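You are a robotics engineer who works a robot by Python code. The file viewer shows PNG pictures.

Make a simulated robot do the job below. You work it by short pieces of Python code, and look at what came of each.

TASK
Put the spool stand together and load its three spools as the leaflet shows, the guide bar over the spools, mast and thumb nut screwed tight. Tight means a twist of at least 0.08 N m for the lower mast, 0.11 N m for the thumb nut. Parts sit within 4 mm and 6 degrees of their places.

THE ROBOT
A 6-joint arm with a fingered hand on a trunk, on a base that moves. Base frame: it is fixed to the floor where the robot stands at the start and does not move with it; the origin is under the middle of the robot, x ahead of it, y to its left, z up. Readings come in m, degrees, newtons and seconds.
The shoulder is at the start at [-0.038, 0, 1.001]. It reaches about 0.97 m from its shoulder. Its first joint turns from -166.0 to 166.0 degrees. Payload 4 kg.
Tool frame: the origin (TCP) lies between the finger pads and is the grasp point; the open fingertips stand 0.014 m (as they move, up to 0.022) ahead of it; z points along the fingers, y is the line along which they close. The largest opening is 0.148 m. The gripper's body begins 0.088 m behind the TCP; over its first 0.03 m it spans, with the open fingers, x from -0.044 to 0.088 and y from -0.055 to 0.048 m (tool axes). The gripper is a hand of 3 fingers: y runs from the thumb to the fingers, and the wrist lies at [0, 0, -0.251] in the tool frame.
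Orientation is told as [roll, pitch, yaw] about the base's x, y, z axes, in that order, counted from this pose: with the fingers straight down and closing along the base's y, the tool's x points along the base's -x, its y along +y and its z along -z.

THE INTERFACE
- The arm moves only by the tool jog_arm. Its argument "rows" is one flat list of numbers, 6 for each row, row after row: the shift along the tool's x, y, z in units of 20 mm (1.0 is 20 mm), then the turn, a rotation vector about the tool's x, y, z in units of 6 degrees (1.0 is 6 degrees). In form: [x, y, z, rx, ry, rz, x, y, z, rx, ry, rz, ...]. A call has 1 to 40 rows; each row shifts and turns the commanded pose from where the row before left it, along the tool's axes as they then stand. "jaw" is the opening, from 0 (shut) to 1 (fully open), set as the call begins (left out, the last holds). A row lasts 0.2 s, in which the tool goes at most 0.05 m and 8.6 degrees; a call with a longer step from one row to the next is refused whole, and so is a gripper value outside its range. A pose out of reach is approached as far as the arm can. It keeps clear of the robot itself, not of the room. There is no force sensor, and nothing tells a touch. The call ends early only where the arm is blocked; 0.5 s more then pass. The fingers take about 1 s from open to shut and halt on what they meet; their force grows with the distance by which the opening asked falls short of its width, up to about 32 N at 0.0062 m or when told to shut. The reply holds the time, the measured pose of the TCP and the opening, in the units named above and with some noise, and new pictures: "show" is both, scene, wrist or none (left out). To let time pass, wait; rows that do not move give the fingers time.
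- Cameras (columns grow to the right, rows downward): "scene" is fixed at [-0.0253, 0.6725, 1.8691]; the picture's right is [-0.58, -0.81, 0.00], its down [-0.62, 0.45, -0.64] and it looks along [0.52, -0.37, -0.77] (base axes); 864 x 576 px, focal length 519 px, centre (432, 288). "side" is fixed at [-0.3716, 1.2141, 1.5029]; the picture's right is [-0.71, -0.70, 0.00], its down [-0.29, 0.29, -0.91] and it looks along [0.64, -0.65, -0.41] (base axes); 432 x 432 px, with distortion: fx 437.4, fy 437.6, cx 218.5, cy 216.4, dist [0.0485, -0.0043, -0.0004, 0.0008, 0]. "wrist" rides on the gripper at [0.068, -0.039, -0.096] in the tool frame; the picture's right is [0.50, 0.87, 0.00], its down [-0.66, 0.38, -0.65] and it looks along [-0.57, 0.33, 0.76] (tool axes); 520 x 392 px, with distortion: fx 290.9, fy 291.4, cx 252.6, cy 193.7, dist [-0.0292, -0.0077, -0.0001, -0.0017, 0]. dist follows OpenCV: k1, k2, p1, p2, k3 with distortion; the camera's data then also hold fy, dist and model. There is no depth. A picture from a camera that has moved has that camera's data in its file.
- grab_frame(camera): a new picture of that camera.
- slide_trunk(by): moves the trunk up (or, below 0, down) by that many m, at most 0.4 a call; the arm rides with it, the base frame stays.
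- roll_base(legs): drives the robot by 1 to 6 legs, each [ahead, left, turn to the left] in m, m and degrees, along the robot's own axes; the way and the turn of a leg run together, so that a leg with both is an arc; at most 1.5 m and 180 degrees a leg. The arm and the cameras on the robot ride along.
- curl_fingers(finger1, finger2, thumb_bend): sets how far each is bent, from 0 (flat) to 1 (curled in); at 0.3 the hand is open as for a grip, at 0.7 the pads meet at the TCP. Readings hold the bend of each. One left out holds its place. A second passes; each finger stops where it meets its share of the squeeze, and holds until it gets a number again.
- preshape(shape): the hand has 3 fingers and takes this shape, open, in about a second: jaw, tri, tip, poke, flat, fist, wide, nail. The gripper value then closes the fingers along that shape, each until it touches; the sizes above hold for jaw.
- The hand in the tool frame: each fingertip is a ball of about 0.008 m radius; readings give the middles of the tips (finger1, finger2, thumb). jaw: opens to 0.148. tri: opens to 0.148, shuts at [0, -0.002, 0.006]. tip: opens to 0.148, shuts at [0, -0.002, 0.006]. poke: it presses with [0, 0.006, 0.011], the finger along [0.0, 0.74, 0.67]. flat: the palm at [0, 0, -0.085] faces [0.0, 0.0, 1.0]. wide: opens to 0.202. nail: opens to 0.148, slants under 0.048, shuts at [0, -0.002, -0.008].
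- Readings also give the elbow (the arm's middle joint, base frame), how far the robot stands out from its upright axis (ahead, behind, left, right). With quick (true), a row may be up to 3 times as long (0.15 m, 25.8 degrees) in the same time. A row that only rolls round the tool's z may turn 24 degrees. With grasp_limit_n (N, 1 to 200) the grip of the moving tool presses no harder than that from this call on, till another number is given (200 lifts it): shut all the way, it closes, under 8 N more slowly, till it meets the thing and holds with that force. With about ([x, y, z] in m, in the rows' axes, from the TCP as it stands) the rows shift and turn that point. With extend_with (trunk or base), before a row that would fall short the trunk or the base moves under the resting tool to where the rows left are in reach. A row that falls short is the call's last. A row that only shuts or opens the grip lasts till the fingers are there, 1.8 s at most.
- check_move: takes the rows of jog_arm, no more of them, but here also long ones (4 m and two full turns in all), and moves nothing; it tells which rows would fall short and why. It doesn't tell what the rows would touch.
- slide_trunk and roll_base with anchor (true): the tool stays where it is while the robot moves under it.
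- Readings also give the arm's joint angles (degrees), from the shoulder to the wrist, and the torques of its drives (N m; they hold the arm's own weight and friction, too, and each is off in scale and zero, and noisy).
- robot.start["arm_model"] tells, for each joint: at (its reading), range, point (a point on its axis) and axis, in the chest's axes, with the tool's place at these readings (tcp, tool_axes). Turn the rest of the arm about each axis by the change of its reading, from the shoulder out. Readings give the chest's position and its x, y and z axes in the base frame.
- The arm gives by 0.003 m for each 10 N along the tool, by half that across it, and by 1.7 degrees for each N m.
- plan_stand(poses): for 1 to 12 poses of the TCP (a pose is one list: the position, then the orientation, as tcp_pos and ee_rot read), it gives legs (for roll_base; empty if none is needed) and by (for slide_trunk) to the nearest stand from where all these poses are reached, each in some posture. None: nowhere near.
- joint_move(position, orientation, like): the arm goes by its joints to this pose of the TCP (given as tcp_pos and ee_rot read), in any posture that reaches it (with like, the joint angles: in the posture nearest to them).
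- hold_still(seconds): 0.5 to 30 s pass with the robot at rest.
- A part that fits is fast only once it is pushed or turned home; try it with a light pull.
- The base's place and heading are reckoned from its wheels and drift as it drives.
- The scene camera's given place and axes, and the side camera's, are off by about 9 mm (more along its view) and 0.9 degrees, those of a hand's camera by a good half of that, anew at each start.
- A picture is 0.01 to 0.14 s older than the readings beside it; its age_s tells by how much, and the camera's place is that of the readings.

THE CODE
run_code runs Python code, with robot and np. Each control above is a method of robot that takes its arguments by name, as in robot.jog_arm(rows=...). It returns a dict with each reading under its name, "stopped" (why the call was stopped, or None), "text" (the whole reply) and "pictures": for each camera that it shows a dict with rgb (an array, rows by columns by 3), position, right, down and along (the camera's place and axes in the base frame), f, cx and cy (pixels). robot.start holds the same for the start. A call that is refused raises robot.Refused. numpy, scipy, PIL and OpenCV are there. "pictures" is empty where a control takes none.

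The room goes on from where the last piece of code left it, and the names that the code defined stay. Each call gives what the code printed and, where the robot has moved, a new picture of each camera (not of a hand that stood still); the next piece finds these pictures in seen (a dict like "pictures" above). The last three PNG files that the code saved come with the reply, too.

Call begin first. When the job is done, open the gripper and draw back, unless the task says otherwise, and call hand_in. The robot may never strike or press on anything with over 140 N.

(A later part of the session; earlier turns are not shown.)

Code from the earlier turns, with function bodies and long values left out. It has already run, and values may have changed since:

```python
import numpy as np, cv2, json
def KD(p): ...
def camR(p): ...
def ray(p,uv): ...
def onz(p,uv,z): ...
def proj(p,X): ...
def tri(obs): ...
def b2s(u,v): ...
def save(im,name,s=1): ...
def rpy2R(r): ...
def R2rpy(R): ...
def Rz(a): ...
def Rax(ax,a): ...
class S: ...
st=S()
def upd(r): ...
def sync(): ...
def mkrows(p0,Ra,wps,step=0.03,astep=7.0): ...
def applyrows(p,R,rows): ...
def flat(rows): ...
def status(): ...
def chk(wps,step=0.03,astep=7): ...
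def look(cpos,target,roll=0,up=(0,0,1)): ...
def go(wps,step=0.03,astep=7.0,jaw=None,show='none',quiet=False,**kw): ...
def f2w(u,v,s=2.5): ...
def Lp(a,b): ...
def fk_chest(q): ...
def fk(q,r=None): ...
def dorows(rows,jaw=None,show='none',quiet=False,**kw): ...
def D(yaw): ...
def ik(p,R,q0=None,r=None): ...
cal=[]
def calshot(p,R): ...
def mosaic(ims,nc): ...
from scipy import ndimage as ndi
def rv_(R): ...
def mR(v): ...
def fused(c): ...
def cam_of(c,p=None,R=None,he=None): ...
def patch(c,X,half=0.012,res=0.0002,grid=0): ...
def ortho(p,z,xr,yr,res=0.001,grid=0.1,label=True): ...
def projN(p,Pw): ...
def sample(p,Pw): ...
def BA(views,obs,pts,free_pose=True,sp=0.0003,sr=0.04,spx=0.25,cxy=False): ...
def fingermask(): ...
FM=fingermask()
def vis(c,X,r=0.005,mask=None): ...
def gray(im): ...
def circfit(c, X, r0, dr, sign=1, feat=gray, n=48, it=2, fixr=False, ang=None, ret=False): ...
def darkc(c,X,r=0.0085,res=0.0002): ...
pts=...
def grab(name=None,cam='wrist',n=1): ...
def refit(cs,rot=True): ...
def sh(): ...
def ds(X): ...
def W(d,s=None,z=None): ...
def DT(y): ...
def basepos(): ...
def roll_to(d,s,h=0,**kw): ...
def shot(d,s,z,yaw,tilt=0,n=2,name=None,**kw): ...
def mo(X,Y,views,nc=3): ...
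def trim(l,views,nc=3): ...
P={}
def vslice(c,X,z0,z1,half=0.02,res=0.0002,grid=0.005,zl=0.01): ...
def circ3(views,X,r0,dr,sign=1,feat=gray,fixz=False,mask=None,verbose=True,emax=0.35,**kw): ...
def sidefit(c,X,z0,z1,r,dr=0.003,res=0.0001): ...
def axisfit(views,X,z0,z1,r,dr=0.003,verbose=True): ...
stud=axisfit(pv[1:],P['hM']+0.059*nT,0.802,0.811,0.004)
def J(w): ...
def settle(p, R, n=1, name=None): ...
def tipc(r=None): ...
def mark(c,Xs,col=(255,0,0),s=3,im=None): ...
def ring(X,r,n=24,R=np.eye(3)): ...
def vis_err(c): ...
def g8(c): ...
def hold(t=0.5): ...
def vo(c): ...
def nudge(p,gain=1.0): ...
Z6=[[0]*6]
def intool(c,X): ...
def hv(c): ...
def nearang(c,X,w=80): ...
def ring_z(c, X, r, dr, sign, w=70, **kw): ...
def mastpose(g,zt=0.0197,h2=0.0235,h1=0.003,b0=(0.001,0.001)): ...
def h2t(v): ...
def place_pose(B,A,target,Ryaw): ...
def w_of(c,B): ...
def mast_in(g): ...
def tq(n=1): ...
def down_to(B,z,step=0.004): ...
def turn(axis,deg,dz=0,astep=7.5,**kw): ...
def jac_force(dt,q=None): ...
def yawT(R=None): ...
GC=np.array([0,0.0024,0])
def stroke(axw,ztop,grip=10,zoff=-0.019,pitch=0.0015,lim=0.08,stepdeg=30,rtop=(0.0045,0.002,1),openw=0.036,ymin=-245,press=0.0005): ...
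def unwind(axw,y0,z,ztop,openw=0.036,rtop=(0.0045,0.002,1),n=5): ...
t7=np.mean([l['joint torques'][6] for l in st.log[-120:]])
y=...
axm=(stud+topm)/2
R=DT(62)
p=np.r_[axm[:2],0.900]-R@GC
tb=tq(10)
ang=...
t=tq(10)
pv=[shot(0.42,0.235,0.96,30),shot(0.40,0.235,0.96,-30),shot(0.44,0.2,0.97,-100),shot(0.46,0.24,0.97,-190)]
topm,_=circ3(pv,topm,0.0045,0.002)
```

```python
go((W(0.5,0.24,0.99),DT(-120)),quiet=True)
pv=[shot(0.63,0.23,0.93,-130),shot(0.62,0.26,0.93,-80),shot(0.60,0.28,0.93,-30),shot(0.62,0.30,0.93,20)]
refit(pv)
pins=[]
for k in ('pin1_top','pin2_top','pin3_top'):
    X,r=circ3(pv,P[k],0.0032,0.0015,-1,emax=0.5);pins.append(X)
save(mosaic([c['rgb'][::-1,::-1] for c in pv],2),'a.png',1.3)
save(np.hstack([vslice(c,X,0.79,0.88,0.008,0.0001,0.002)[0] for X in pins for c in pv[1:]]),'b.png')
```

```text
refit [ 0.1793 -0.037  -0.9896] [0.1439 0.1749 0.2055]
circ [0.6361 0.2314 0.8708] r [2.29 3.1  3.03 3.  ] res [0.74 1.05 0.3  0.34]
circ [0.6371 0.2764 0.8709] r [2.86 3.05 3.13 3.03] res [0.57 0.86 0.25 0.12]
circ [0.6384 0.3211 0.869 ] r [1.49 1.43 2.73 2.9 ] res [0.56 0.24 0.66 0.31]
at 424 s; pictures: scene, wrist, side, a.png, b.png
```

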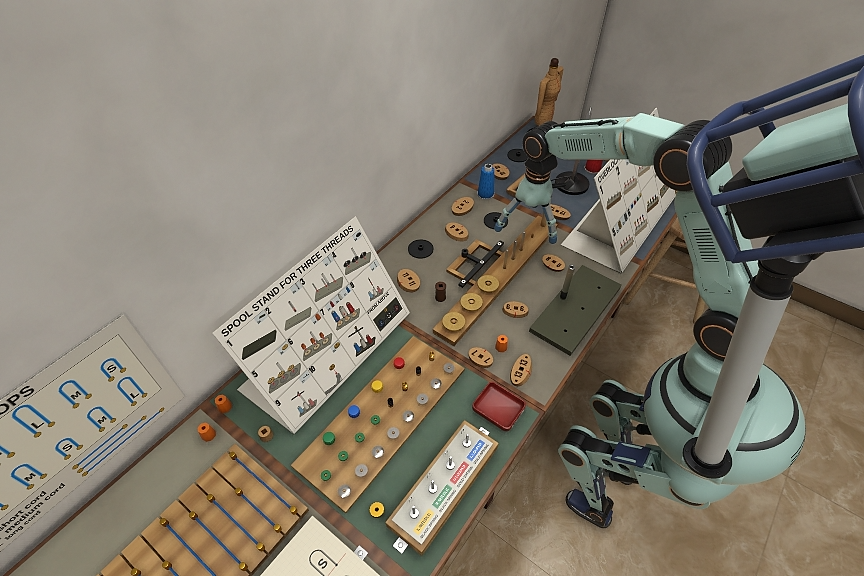

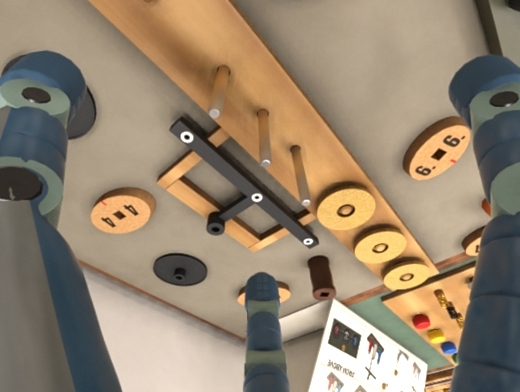

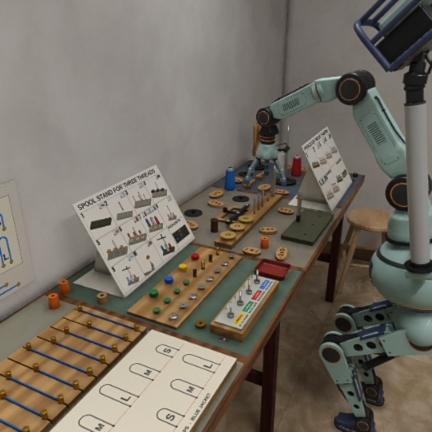

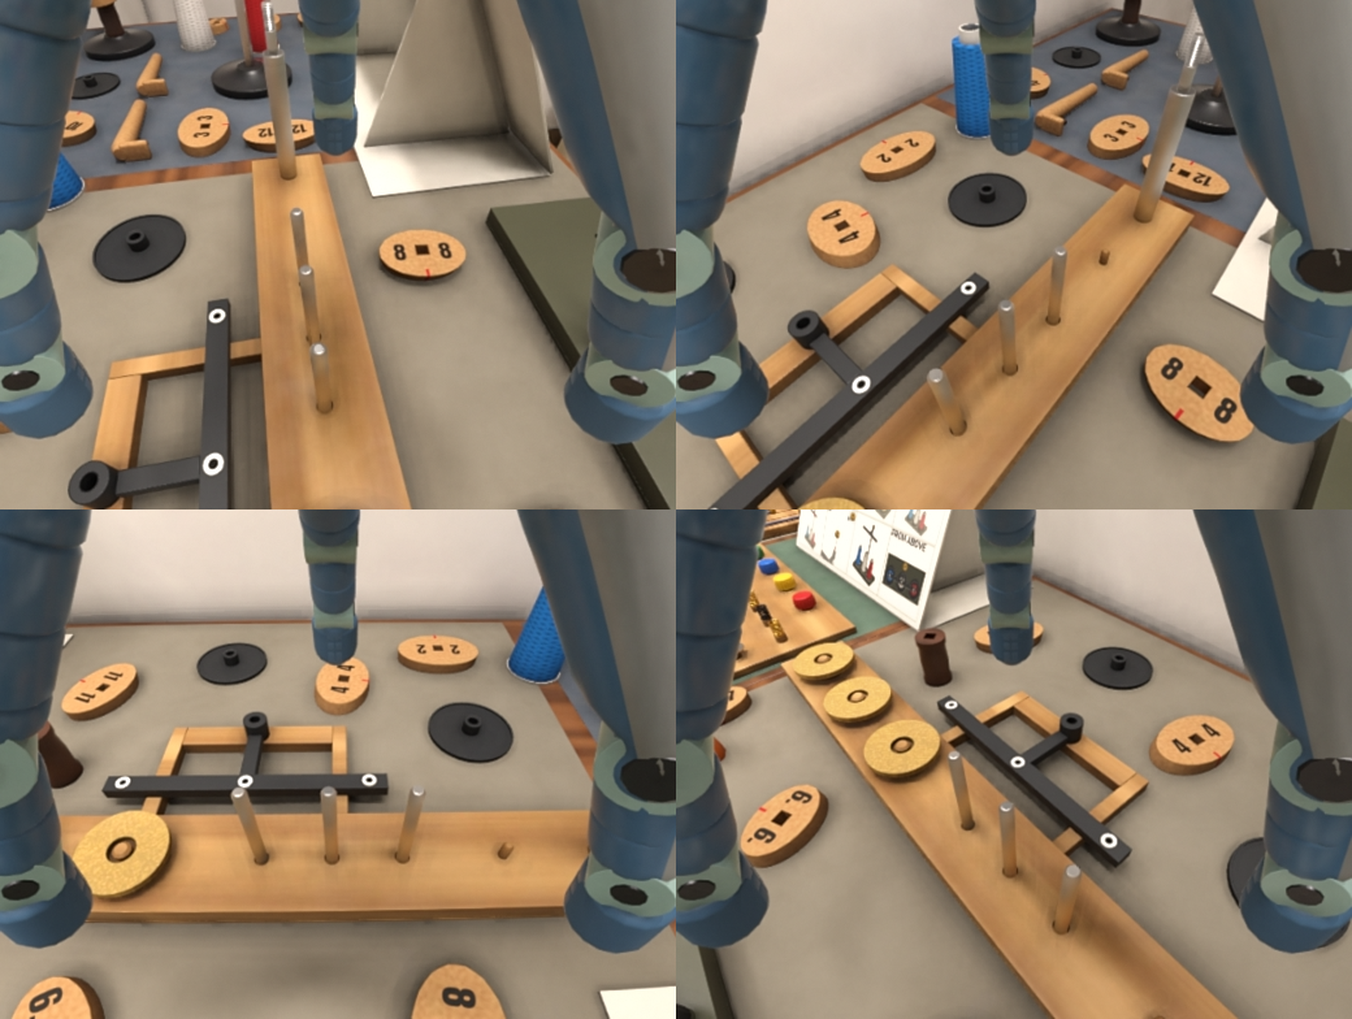

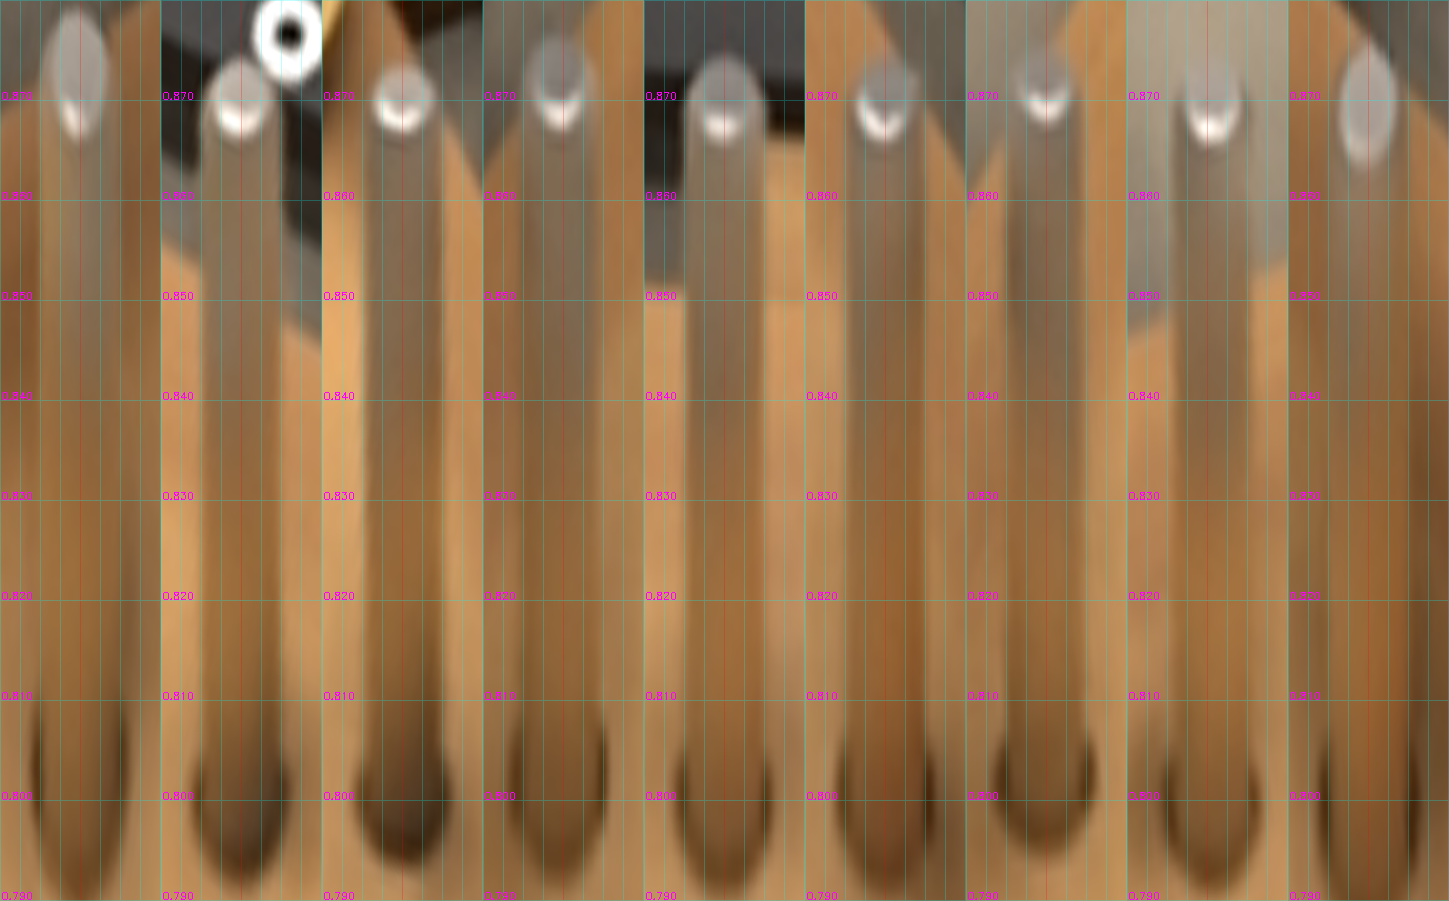

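```python
for X in pins: X[2]=0.8705
pins[2][:2]=axisfit(pv[1:],pins[2],0.83,0.86,0.004)[:2]
Rp=DT(-90)
def approach(Xw,R,zt,gc,w,hover=0.04,zsafe=None):
    p=np.r_[Xw[:2],zt]-R@np.array(gc)
    dorows(Z6*4,jaw=J(w),quiet=True)
    wp=[]
    if zsafe: wp=[(np.r_[st.cp[:2],max(zsafe,st.cp[2])],st.cR),(np.r_[p[:2],zsafe],R)]
    go(wp+[(p+[0,0,hover],R)],quiet=True,astep=8)
    c=grab();st.cp=st.cp+0.7*(c['fp']-st.cp);st.cR=mR(0.4*rv_(c['fR']@st.cR.T))@st.cR
    go((p,R),step=0.01,quiet=True);c=grab(n=2);print('approach err',np.round((c['fp']-p)*1e3,2));return c
c=approach(pins[2],Rp,0.865,[0,0.0015,0],0.026,zsafe=0.94)
dorows(Z6*3,jaw=0.0,grasp_limit_n=12);print(st.r['fingertips'],tipc())
g0=grab(n=3)
mk=np.vstack([ring(pins[2],0.004,12),ring(pins[2]-[0,0,0.0705],0.004,12)])
save(np.hstack([mark(x,mk,s=5)[400:1250,950:1750] for x in (c,g0)]),'a.png')
```

```text
axis [0.6385 0.3213 0.8705] res [ 0.24 -0.36  0.2 ] r [3.85 3.85 4.  ]
approach err [ 0.49  0.14 -0.77]
t 433.7 p [ 0.7027 -0.1245  0.8629] rpy [0.0, 0.0, -73.1] err mm [ 0.3  0.  -2.1] deg [-0.   -0.    0.19] open 0.0035 q [10.4, 25.3, 0.0, 88.1, 2.5, 55.5, -12.3] stop None
[[0.0092, 0.0038, 0.0046], [-0.0085, 0.0054, 0.006], [0.0006, -0.0081, 0.0048]] (array([0.0001, 0.0014, 0.0051]), np.float64(0.00946614612182116))
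at 434 s; pictures: scene, wrist, side, a.png
```

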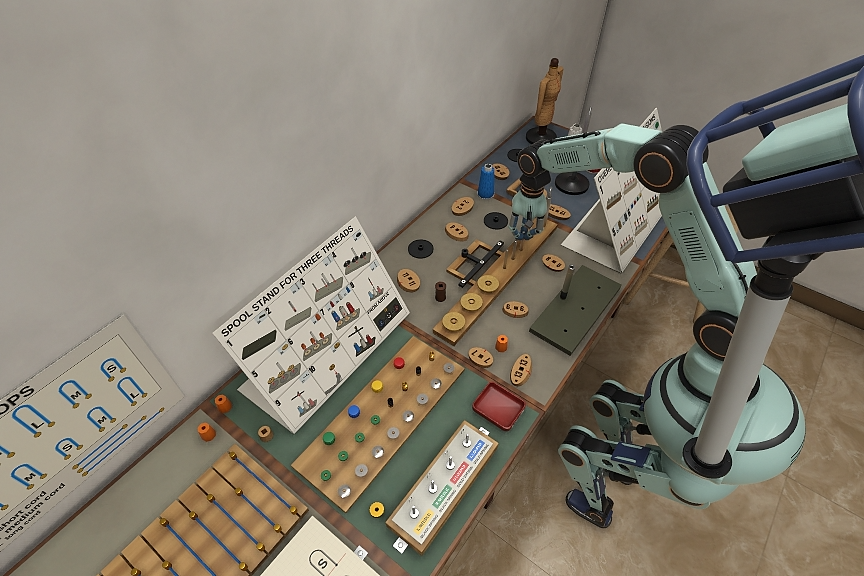

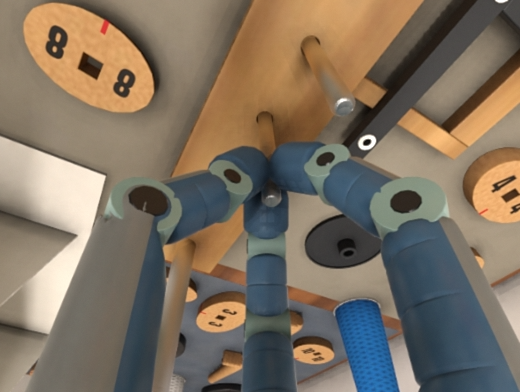

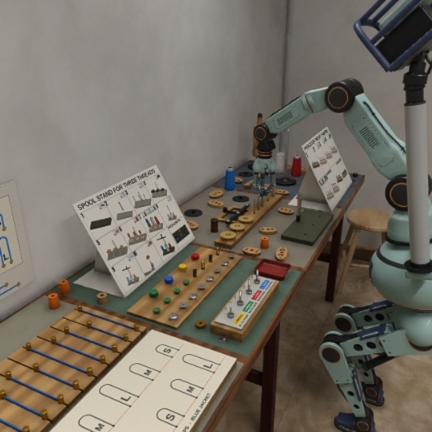

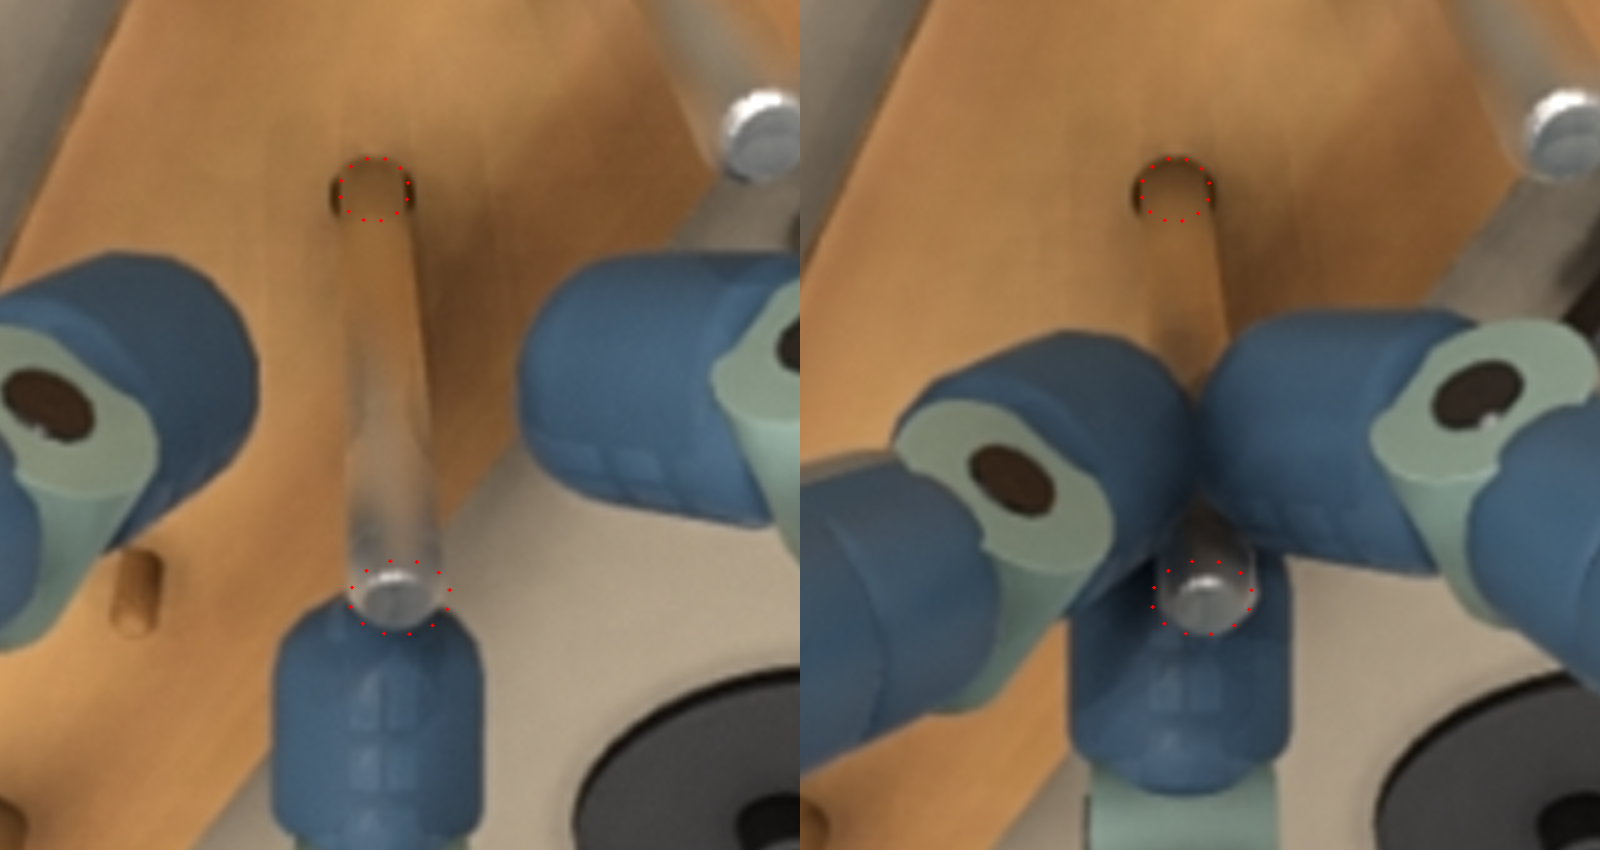

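```python
zt=0.8705-g0['fp'][2]+0.0005;print(zt)
ims=[]
for dz in (0.006,0.006,0.006,0.01):
    go((st.cp+[0,0,dz],st.cR),step=0.003,quiet=True);x=grab(n=2);ims.append(x)
print([x['fp'][2]-g0['fp'][2] for x in ims])
go([(st.cp+[0,0,0.06],st.cR),(W(0.52,0.34,0.96),Rp),(W(0.455,0.335,0.94),Rp)])
hold();g1=grab(n=3);ims.append(g1)
mk=np.vstack([ring([0,0.0015,zt-L],0.004,12) for L in (0.08,)])
save(np.hstack([mark(hv(x),mk,s=8)[600:1300,1950:2300] for x in ims]),'a.png')
```

```text
0.0067027766134853395
[np.float64(0.0066697697778068665), np.float64(0.012100466396483434), np.float64(0.018845798423267612), np.float64(0.028644535790567693)]
t 439.5 p [ 0.5322 -0.1886  0.9379] rpy [0.1, 0.0, -73.1] err mm [ 0.1  1.4 -2.1] deg [ 0.03 -0.1   0.19] open 0.0036 q [18.8, -3.4, 0.0, 119.6, 4.6, 53.1, -21.8] stop None
at 440 s; pictures: scene, wrist, side, a.png
```

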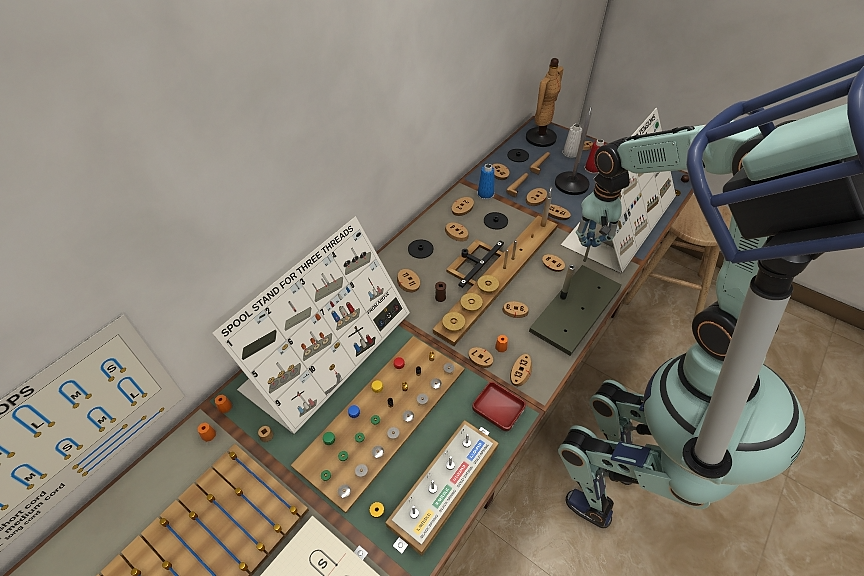

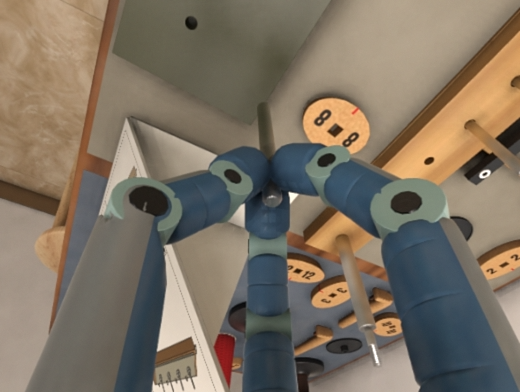

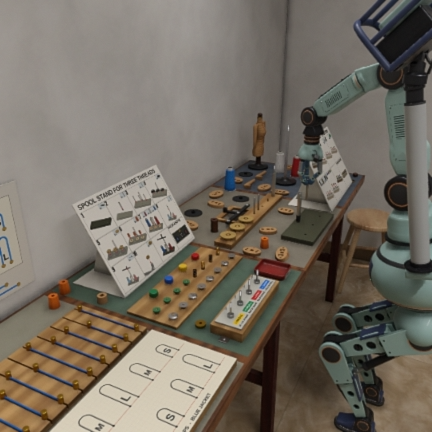

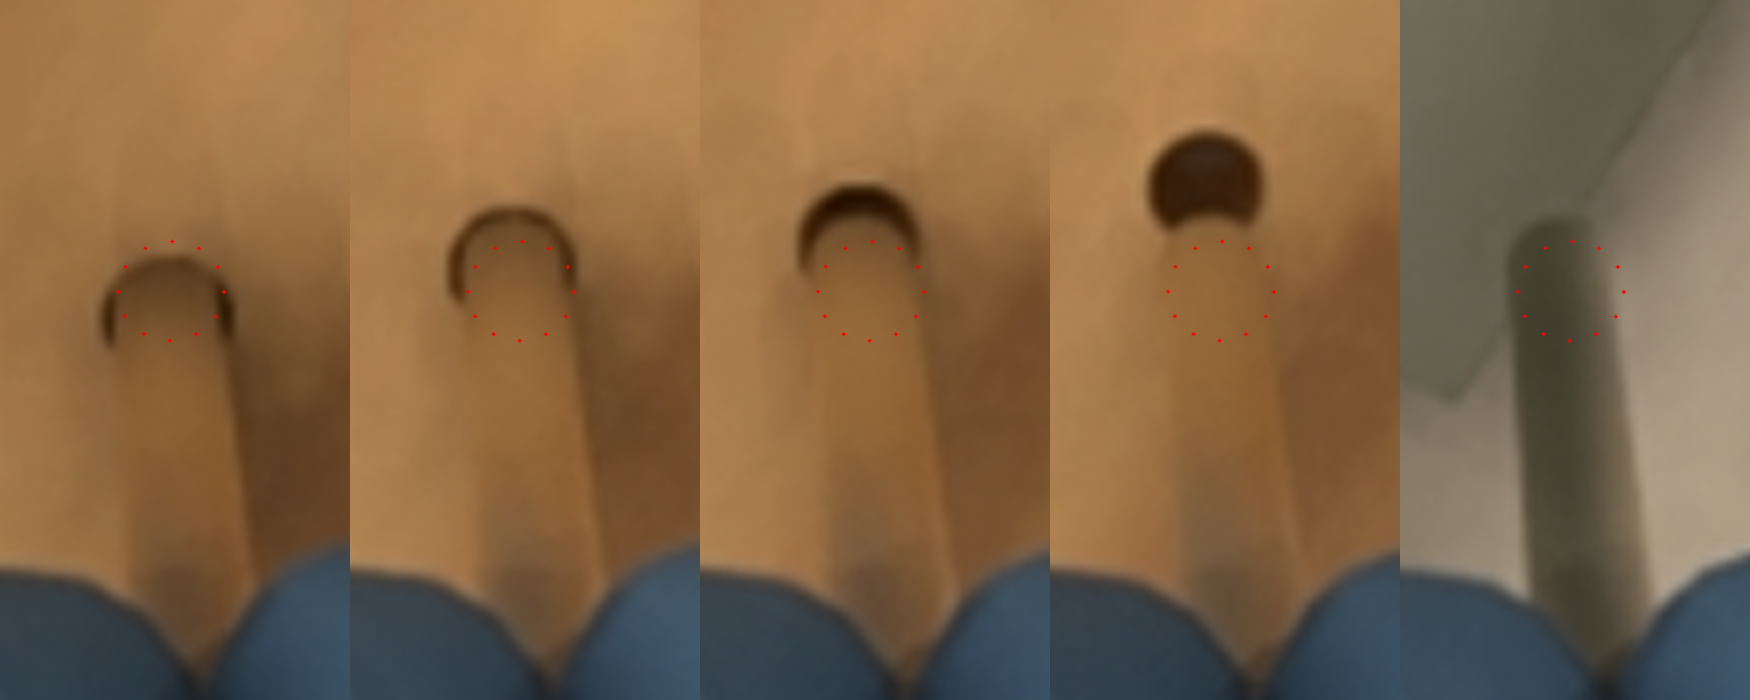

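```python
def endfit(h,X,r,dr=0.003,w=90,up=0.006,dbg=False):
    # lower end of a hanging cylinder: near arc + two sides, maximise colour gradient along the outline
    X=np.array(X,float);a0=np.radians(np.mean(nearang(h,X)))
    th=a0+np.radians(np.linspace(-w,w,25));N=np.c_[np.cos(th),np.sin(th),0*th]
    pts_=N*r;nrm=N.copy()
    for sgn in (-1,1):
        n=np.array([np.cos(a0+sgn*np.pi/2),np.sin(a0+sgn*np.pi/2),0])
        for z in np.linspace(0.001,up,5): pts_=np.vstack([pts_,n*r+[0,0,z]]);nrm=np.vstack([nrm,n])
    im=cv2.GaussianBlur(h['rgb'].astype('f4'),(0,0),0.5)
    def smp(Pw):
        uv=projN(h,Pw);return np.stack([ndi.map_coordinates(im[...,k],[uv[...,1],uv[...,0]],order=3,mode='nearest') for k in range(3)],-1)
    for step,rng in ((0.00025,dr),(0.00005,0.0003)):
        o=np.arange(-rng,rng+1e-9,step);O=np.stack(np.meshgrid(o,o,indexing='ij'),-1).reshape(-1,2);O=np.c_[O,0*O[:,0]]
        Pw=X+O[:,None]+pts_[None]
        g=np.linalg.norm(smp(Pw+nrm*0.0004)-smp(Pw-nrm*0.0004),axis=-1)
        scv=np.sqrt(g).mean(1);X=X+O[scv.argmax()]
    return X,scv.max()**2
Lc=0.084
for x in ims[1:]: print(endfit(hv(x),[0,0.0012,zt-Lc],0.004),circfit(hv(x),[0,0.0015,zt],0.003,0.0012,-1)[0])
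go((np.r_[P['hR'][:2],0.8011+0.085-zt+0.03]-Rp@[0,0.001,0],Rp));hold();g2=grab(n=3)
Bc,s_=endfit(hv(g2),[0,0.0012,zt-Lc],0.004);print(Bc,s_)
Yh,r_,e_=circfit(g2,P['hR'],0.0042,0.003);print(ds(Yh),ds(w_of(g2,Bc)),r_,e_)
save(mark(hv(g2),ring(Bc,0.004,12),s=8)[400:1300,1750:2500],'a.png')
```

```text
(array([-0.0003, -0.0001, -0.0773]), np.float32(52.118584)) [0.     0.0019 0.0067]
(array([-0.0017, -0.001 , -0.0773]), np.float32(63.02489)) [-0.      0.002   0.0067]
(array([ 0.0002,  0.0006, -0.0773]), np.float32(21.466513)) [-0.      0.002   0.0067]
(array([ 0.0005,  0.0007, -0.0773]), np.float32(25.038496)) [0.0001 0.0021 0.0067]
t 441.0 p [ 0.4705 -0.2001  0.9082] rpy [0.1, 0.0, -73.1] err mm [-1.   1.3 -1.2] deg [ 0.03 -0.1   0.19] open 0.0036 q [20.9, -8.7, 0.0, 132.5, 5.7, 45.7, -25.1] stop None
[ 0.0005  0.0008 -0.0773] 18.798782
[0.3944 0.3288 0.8012] [0.3945 0.3271 0.8314] 0.004134043060209949 0.04297969397208798
at 441 s; pictures: scene, wrist, side, a.png
```

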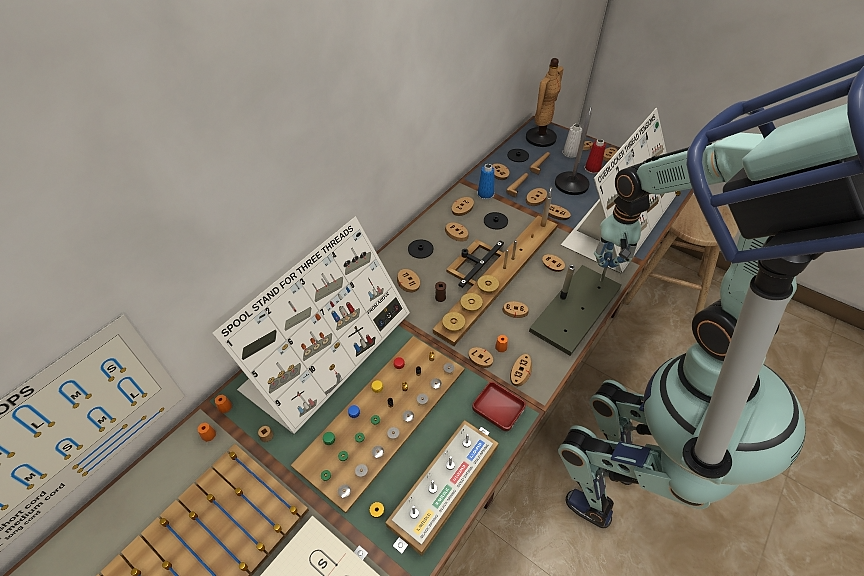

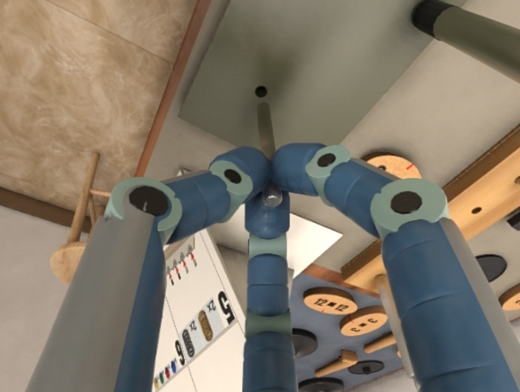

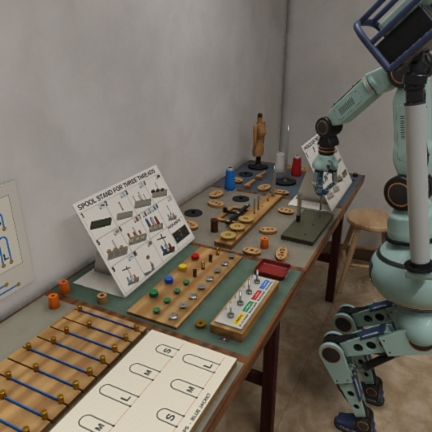

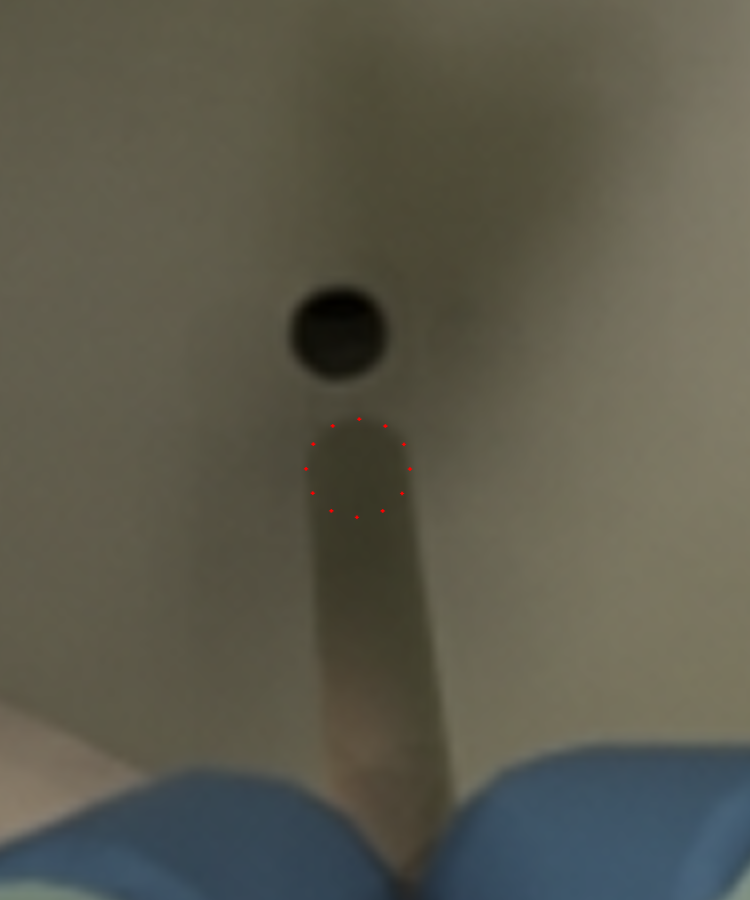

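```python
def servo(meas,hs,gains=None,verbose=True):
    # meas(c)->(part point in world, target point in world); hs: heights of the part point over the target
    for i,hgt in enumerate(hs):
        c=grab(n=2);Bw,Tw=meas(c);d=Tw-Bw
        g=1.0 if np.linalg.norm(d[:2])>0.0015 else 0.6
        if verbose: print('diff',np.round(d*1e3,2),end=' | ')
        go((st.cp+np.r_[g*d[:2],d[2]+hgt],st.cR),step=0.006,quiet=True);hold()
    c=grab(n=2);Bw,Tw=meas(c);print('final diff',np.round((Tw-Bw)*1e3,2));return c,Bw,Tw
def lower(total,steps,fmax=3.0,tb=None,n=2,verbose=True,extra=None):
    tb=tq(4) if tb is None else tb; z0=grab()['fp'][2]; done=0
    for s_ in steps:
        go((st.cp-[0,0,s_],st.cR),step=0.003,quiet=True);done+=s_
        F=jac_force(tq(n)-tb)[:3]
        if -F[2]>fmax*0.6: F=jac_force(tq(4)-tb)[:3]
        c=grab()
        if verbose: print('%.1f/%.1f'%(done*1e3,(z0-c['fp'][2])*1e3),np.round(F,1),'' if extra is None else extra(c),end=' | ')
        if -F[2]>fmax: print('CONTACT');return True,c,tb
    print();return False,c,tb
def pin_meas(hole):
    def m(c):
        global Bc
        Bc,s_=endfit(hv(c),Bc,0.004,dr=0.002)
        Yh,r_,e_=circfit(c,hole,0.0042,0.003)
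        return w_of(c,Bc),Yh
    return m
Tc=circfit(hv(g2),[0,0.0015,zt],0.003,0.0012,-1)[0]
p,R=place_pose(Bc,Tc,P['hR']+[0,0,0.031],Rp);go((p,R));hold()
c,Bw,Tw=servo(pin_meas(P['hR']),[0.029,0.027,0.025,0.023])
h0=Bw[2]-0.001-Tw[2]
pinz=lambda c:'end z %.4f'%(w_of(c,Bc)[2]-0.001)
hit,c,tb=lower(0,[h0-0.004,0.002,0.002,0.0015,0.0015,0.0015],extra=pinz)
save(c['rgb'][60:220,190:350].copy(),'a.png',5)
```

```text
t 442.0 p [ 0.4705 -0.1993  0.9075] rpy [1.2, -0.1, -73.4] err mm [ 0.1  2.3 -2. ] deg [-0.25 -0.3  -0.11] open 0.0036 q [21.3, -9.4, 0.0, 133.4, 6.3, 44.5, -25.6] stop None
diff [  0.21  -1.2  -29.57] | diff [ -1.02  -0.87 -30.1 ] | diff [ -0.67   0.23 -26.65] | diff [  0.1   -0.39 -25.67] | final diff [  0.61   0.5  -22.73]
17.7/17.6 [-2.3  0.5  1.1] end z 0.8053 | 19.7/20.0 [-2.2  0.4  0.2] end z 0.8029 | 21.7/23.0 [-3.1  0.1  0.5] end z 0.7999 | 23.2/24.3 [-3.7  0.3  1. ] end z 0.7986 | 24.7/25.3 [-4.1  0.7  0.2] end z 0.7976 | 26.2/26.5 [-3.3 -0.6 -1.6] end z 0.7964 |
at 456 s; pictures: scene, wrist, side, a.png
```

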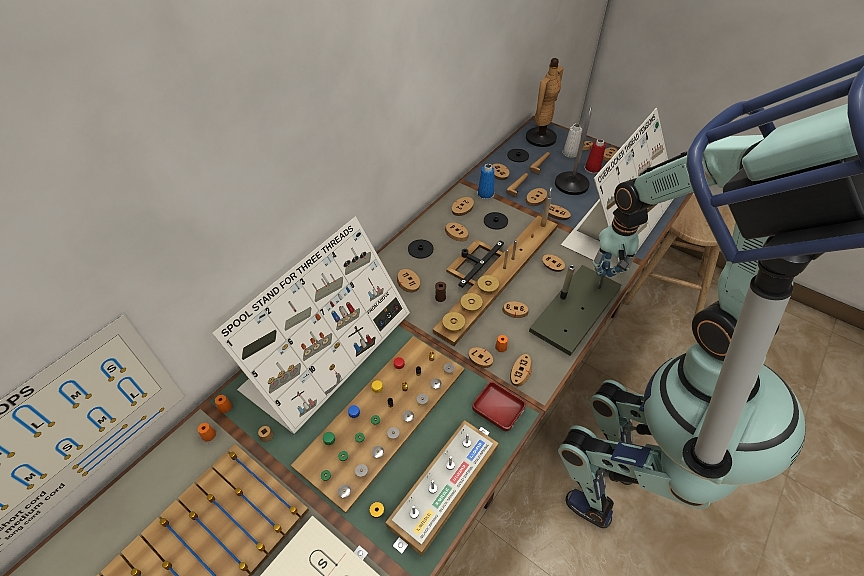

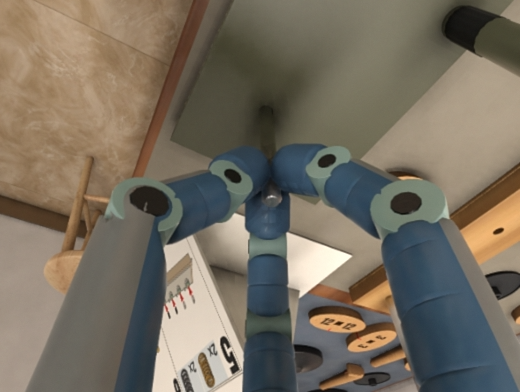

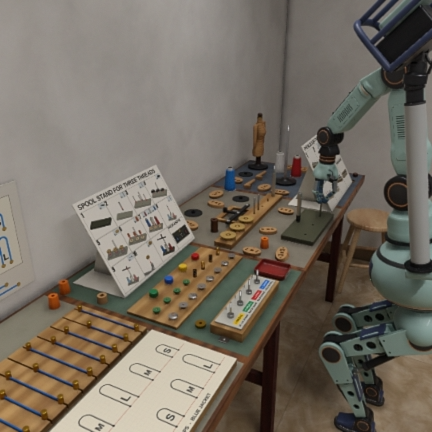

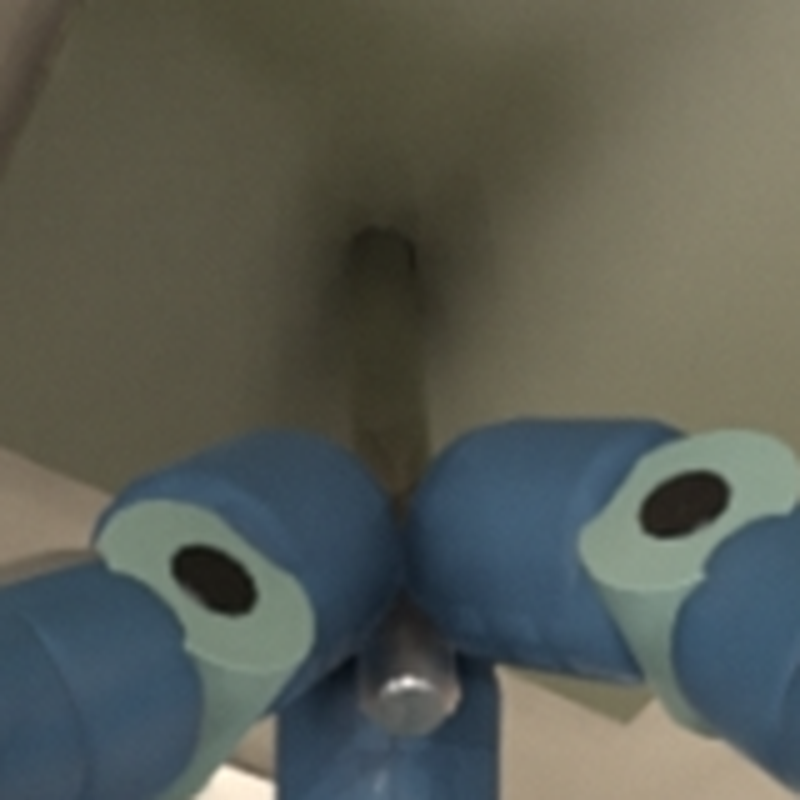

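```python
def pin_ex(c):
    T=circfit(hv(c),[0,0.002,zt],0.003,0.0015,-1,it=3)[0]
    return 'end z %.4f top '%(w_of(c,Bc)[2]-0.001)+str(np.round(T[:2]*1e3,1))+'\n'
hit,c,tb=lower(0,[0.0015]*9,fmax=8,tb=tb,extra=pin_ex,n=3)
```

```text
1.5/1.7 [-3.3  0.7 -1.8] end z 0.7948 top [0.2 1.9]
 | 3.0/2.8 [-4.   0.3 -1.8] end z 0.7937 top [0.4 1.8]
 | 4.5/3.8 [-4.4  0.5 -2.8] end z 0.7927 top [0.4 1.9]
 | 6.0/4.7 [-4.1  0.6 -4.5] end z 0.7918 top [1.  2.1]
 | 7.5/5.7 [-4.1  0.4 -6.4] end z 0.7908 top [1.3 2.2]
 | 9.0/6.2 [-4.1  0.4 -7.8] end z 0.7903 top [1.5 2.4]
 | 10.5/8.1 [-4.7  0.6 -5.7] end z 0.7883 top [1.2 2.4]
 | 12.0/10.1 [-4.7  0.2 -6.5] end z 0.7863 top [1.1 2.6]
 | 13.5/10.4 [-4.7  0.5 -9.2] end z 0.7860 top [1.3 3. ]
 | CONTACT
at 477 s; pictures: scene, wrist, side
```

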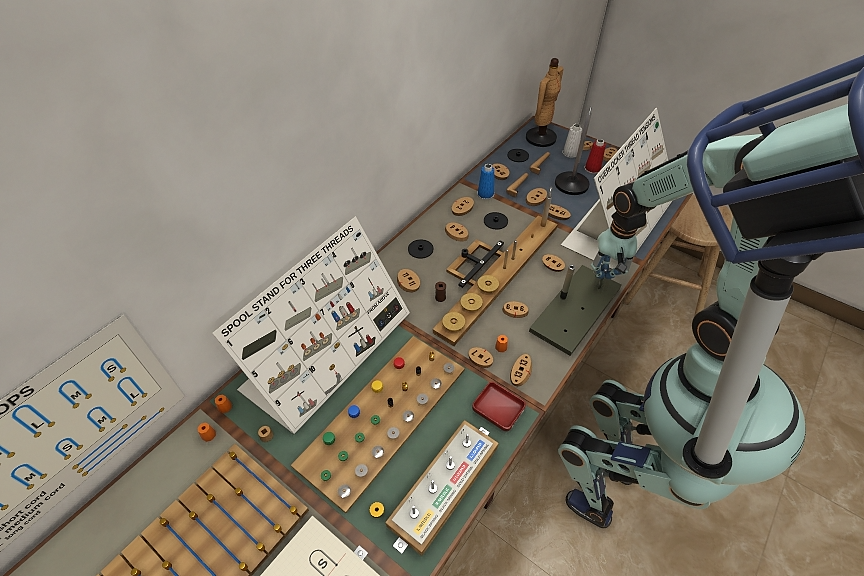

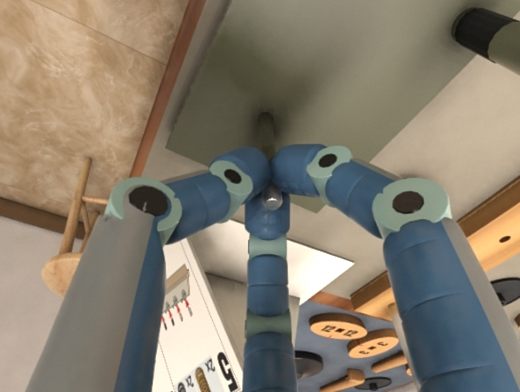

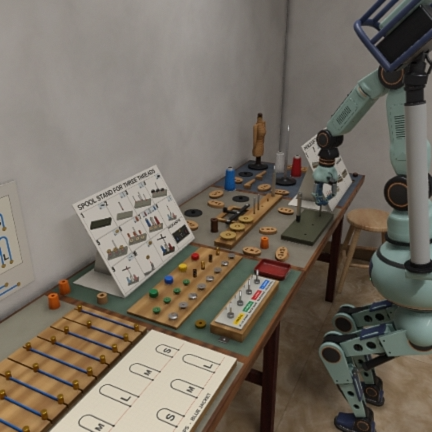

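```python
hit,c,tb=lower(0,[0.0015]*4,fmax=15,tb=tb,extra=pin_ex,n=3)
```

```text
1.5/0.2 [ -4.5   1.1 -12. ] end z 0.7858 top [1.5 3.4]
 | 3.0/0.6 [ -5.3   0.8 -15. ] end z 0.7854 top [-1.6  2. ]
 | CONTACT
at 483 s; pictures: scene, wrist, side
```

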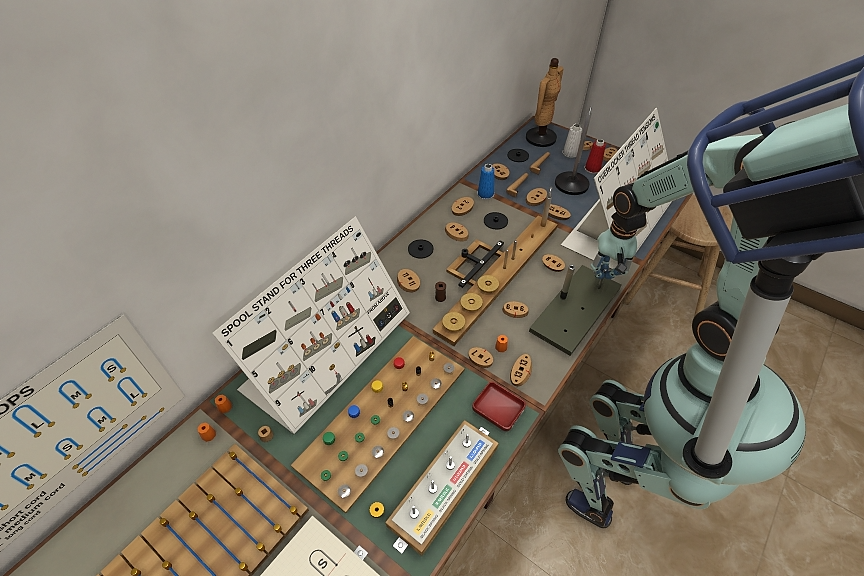

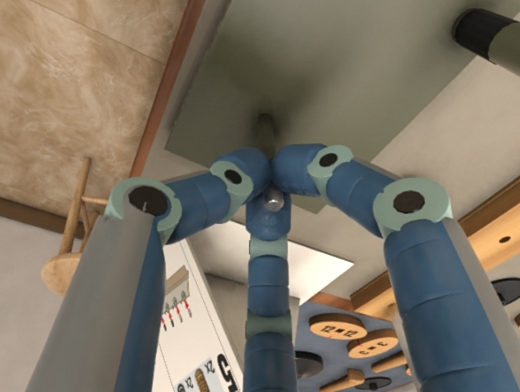

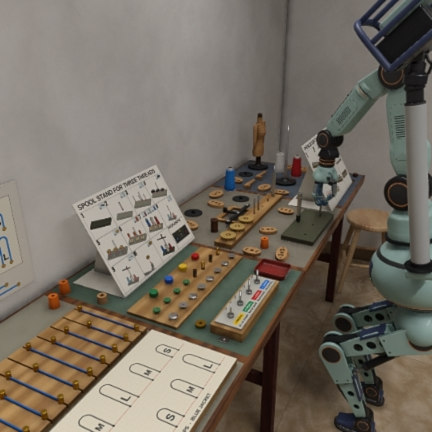

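```python
for dz in (0.006,0.0015,0.0015):
    go((st.cp+[0,0,dz],st.cR),step=0.003,quiet=True);F=jac_force(tq(4)-tb)[:3];print(np.round(F,1),pin_ex(grab()))
    if F[2]>2.5: break
dorows(Z6*3,jaw=J(0.026),quiet=True)
go((st.cp+[0,0,0.03],st.cR),step=0.01,quiet=True)
vs=[grab(n=2)]
go((st.cp+[0,0,0.05],st.cR),quiet=True)
vs+=[shot(0.40,0.31,0.95,-150),shot(0.39,0.30,0.95,-30)]
X,_=circ3(vs,P['hR']+[0,0,0.071],0.003,0.0015,-1,mask=np.zeros_like(FM),emax=0.5);refit(vs)
# hole depth from an early picture: bottom circle
cc=cam_of(cal[13]);hl=pts['hL']
save(np.hstack([mark(cc,np.vstack([ring(hl,0.0042),ring(hl-[0,0,dd],0.0042)]),s=12)[0:480,3600:4080] for dd in (0.012,0.014,0.016)]),'a.png')
save(np.hstack([vslice(c,X,0.79,0.88,0.008,0.0001,0.002)[0] for c in vs]),'b.png')
```

```text
[-4.2  0.9 -1.8] end z 0.7860 top [0.6 3. ]

[-3.9  0.6  0.6] end z 0.7864 top [0.4 2.5]

[-3.8  0.4  4.6] end z 0.7872 top [0.  2.4]

circ [0.3932 0.3278 0.8739] r [3.63 3.1  2.64] res [0.37 0.19 0.27]
refit [-0.1411  1.0817 -1.3771] [-0.2527 -0.1785 -0.1924]
at 498 s; pictures: scene, wrist, side, a.png, b.png
```

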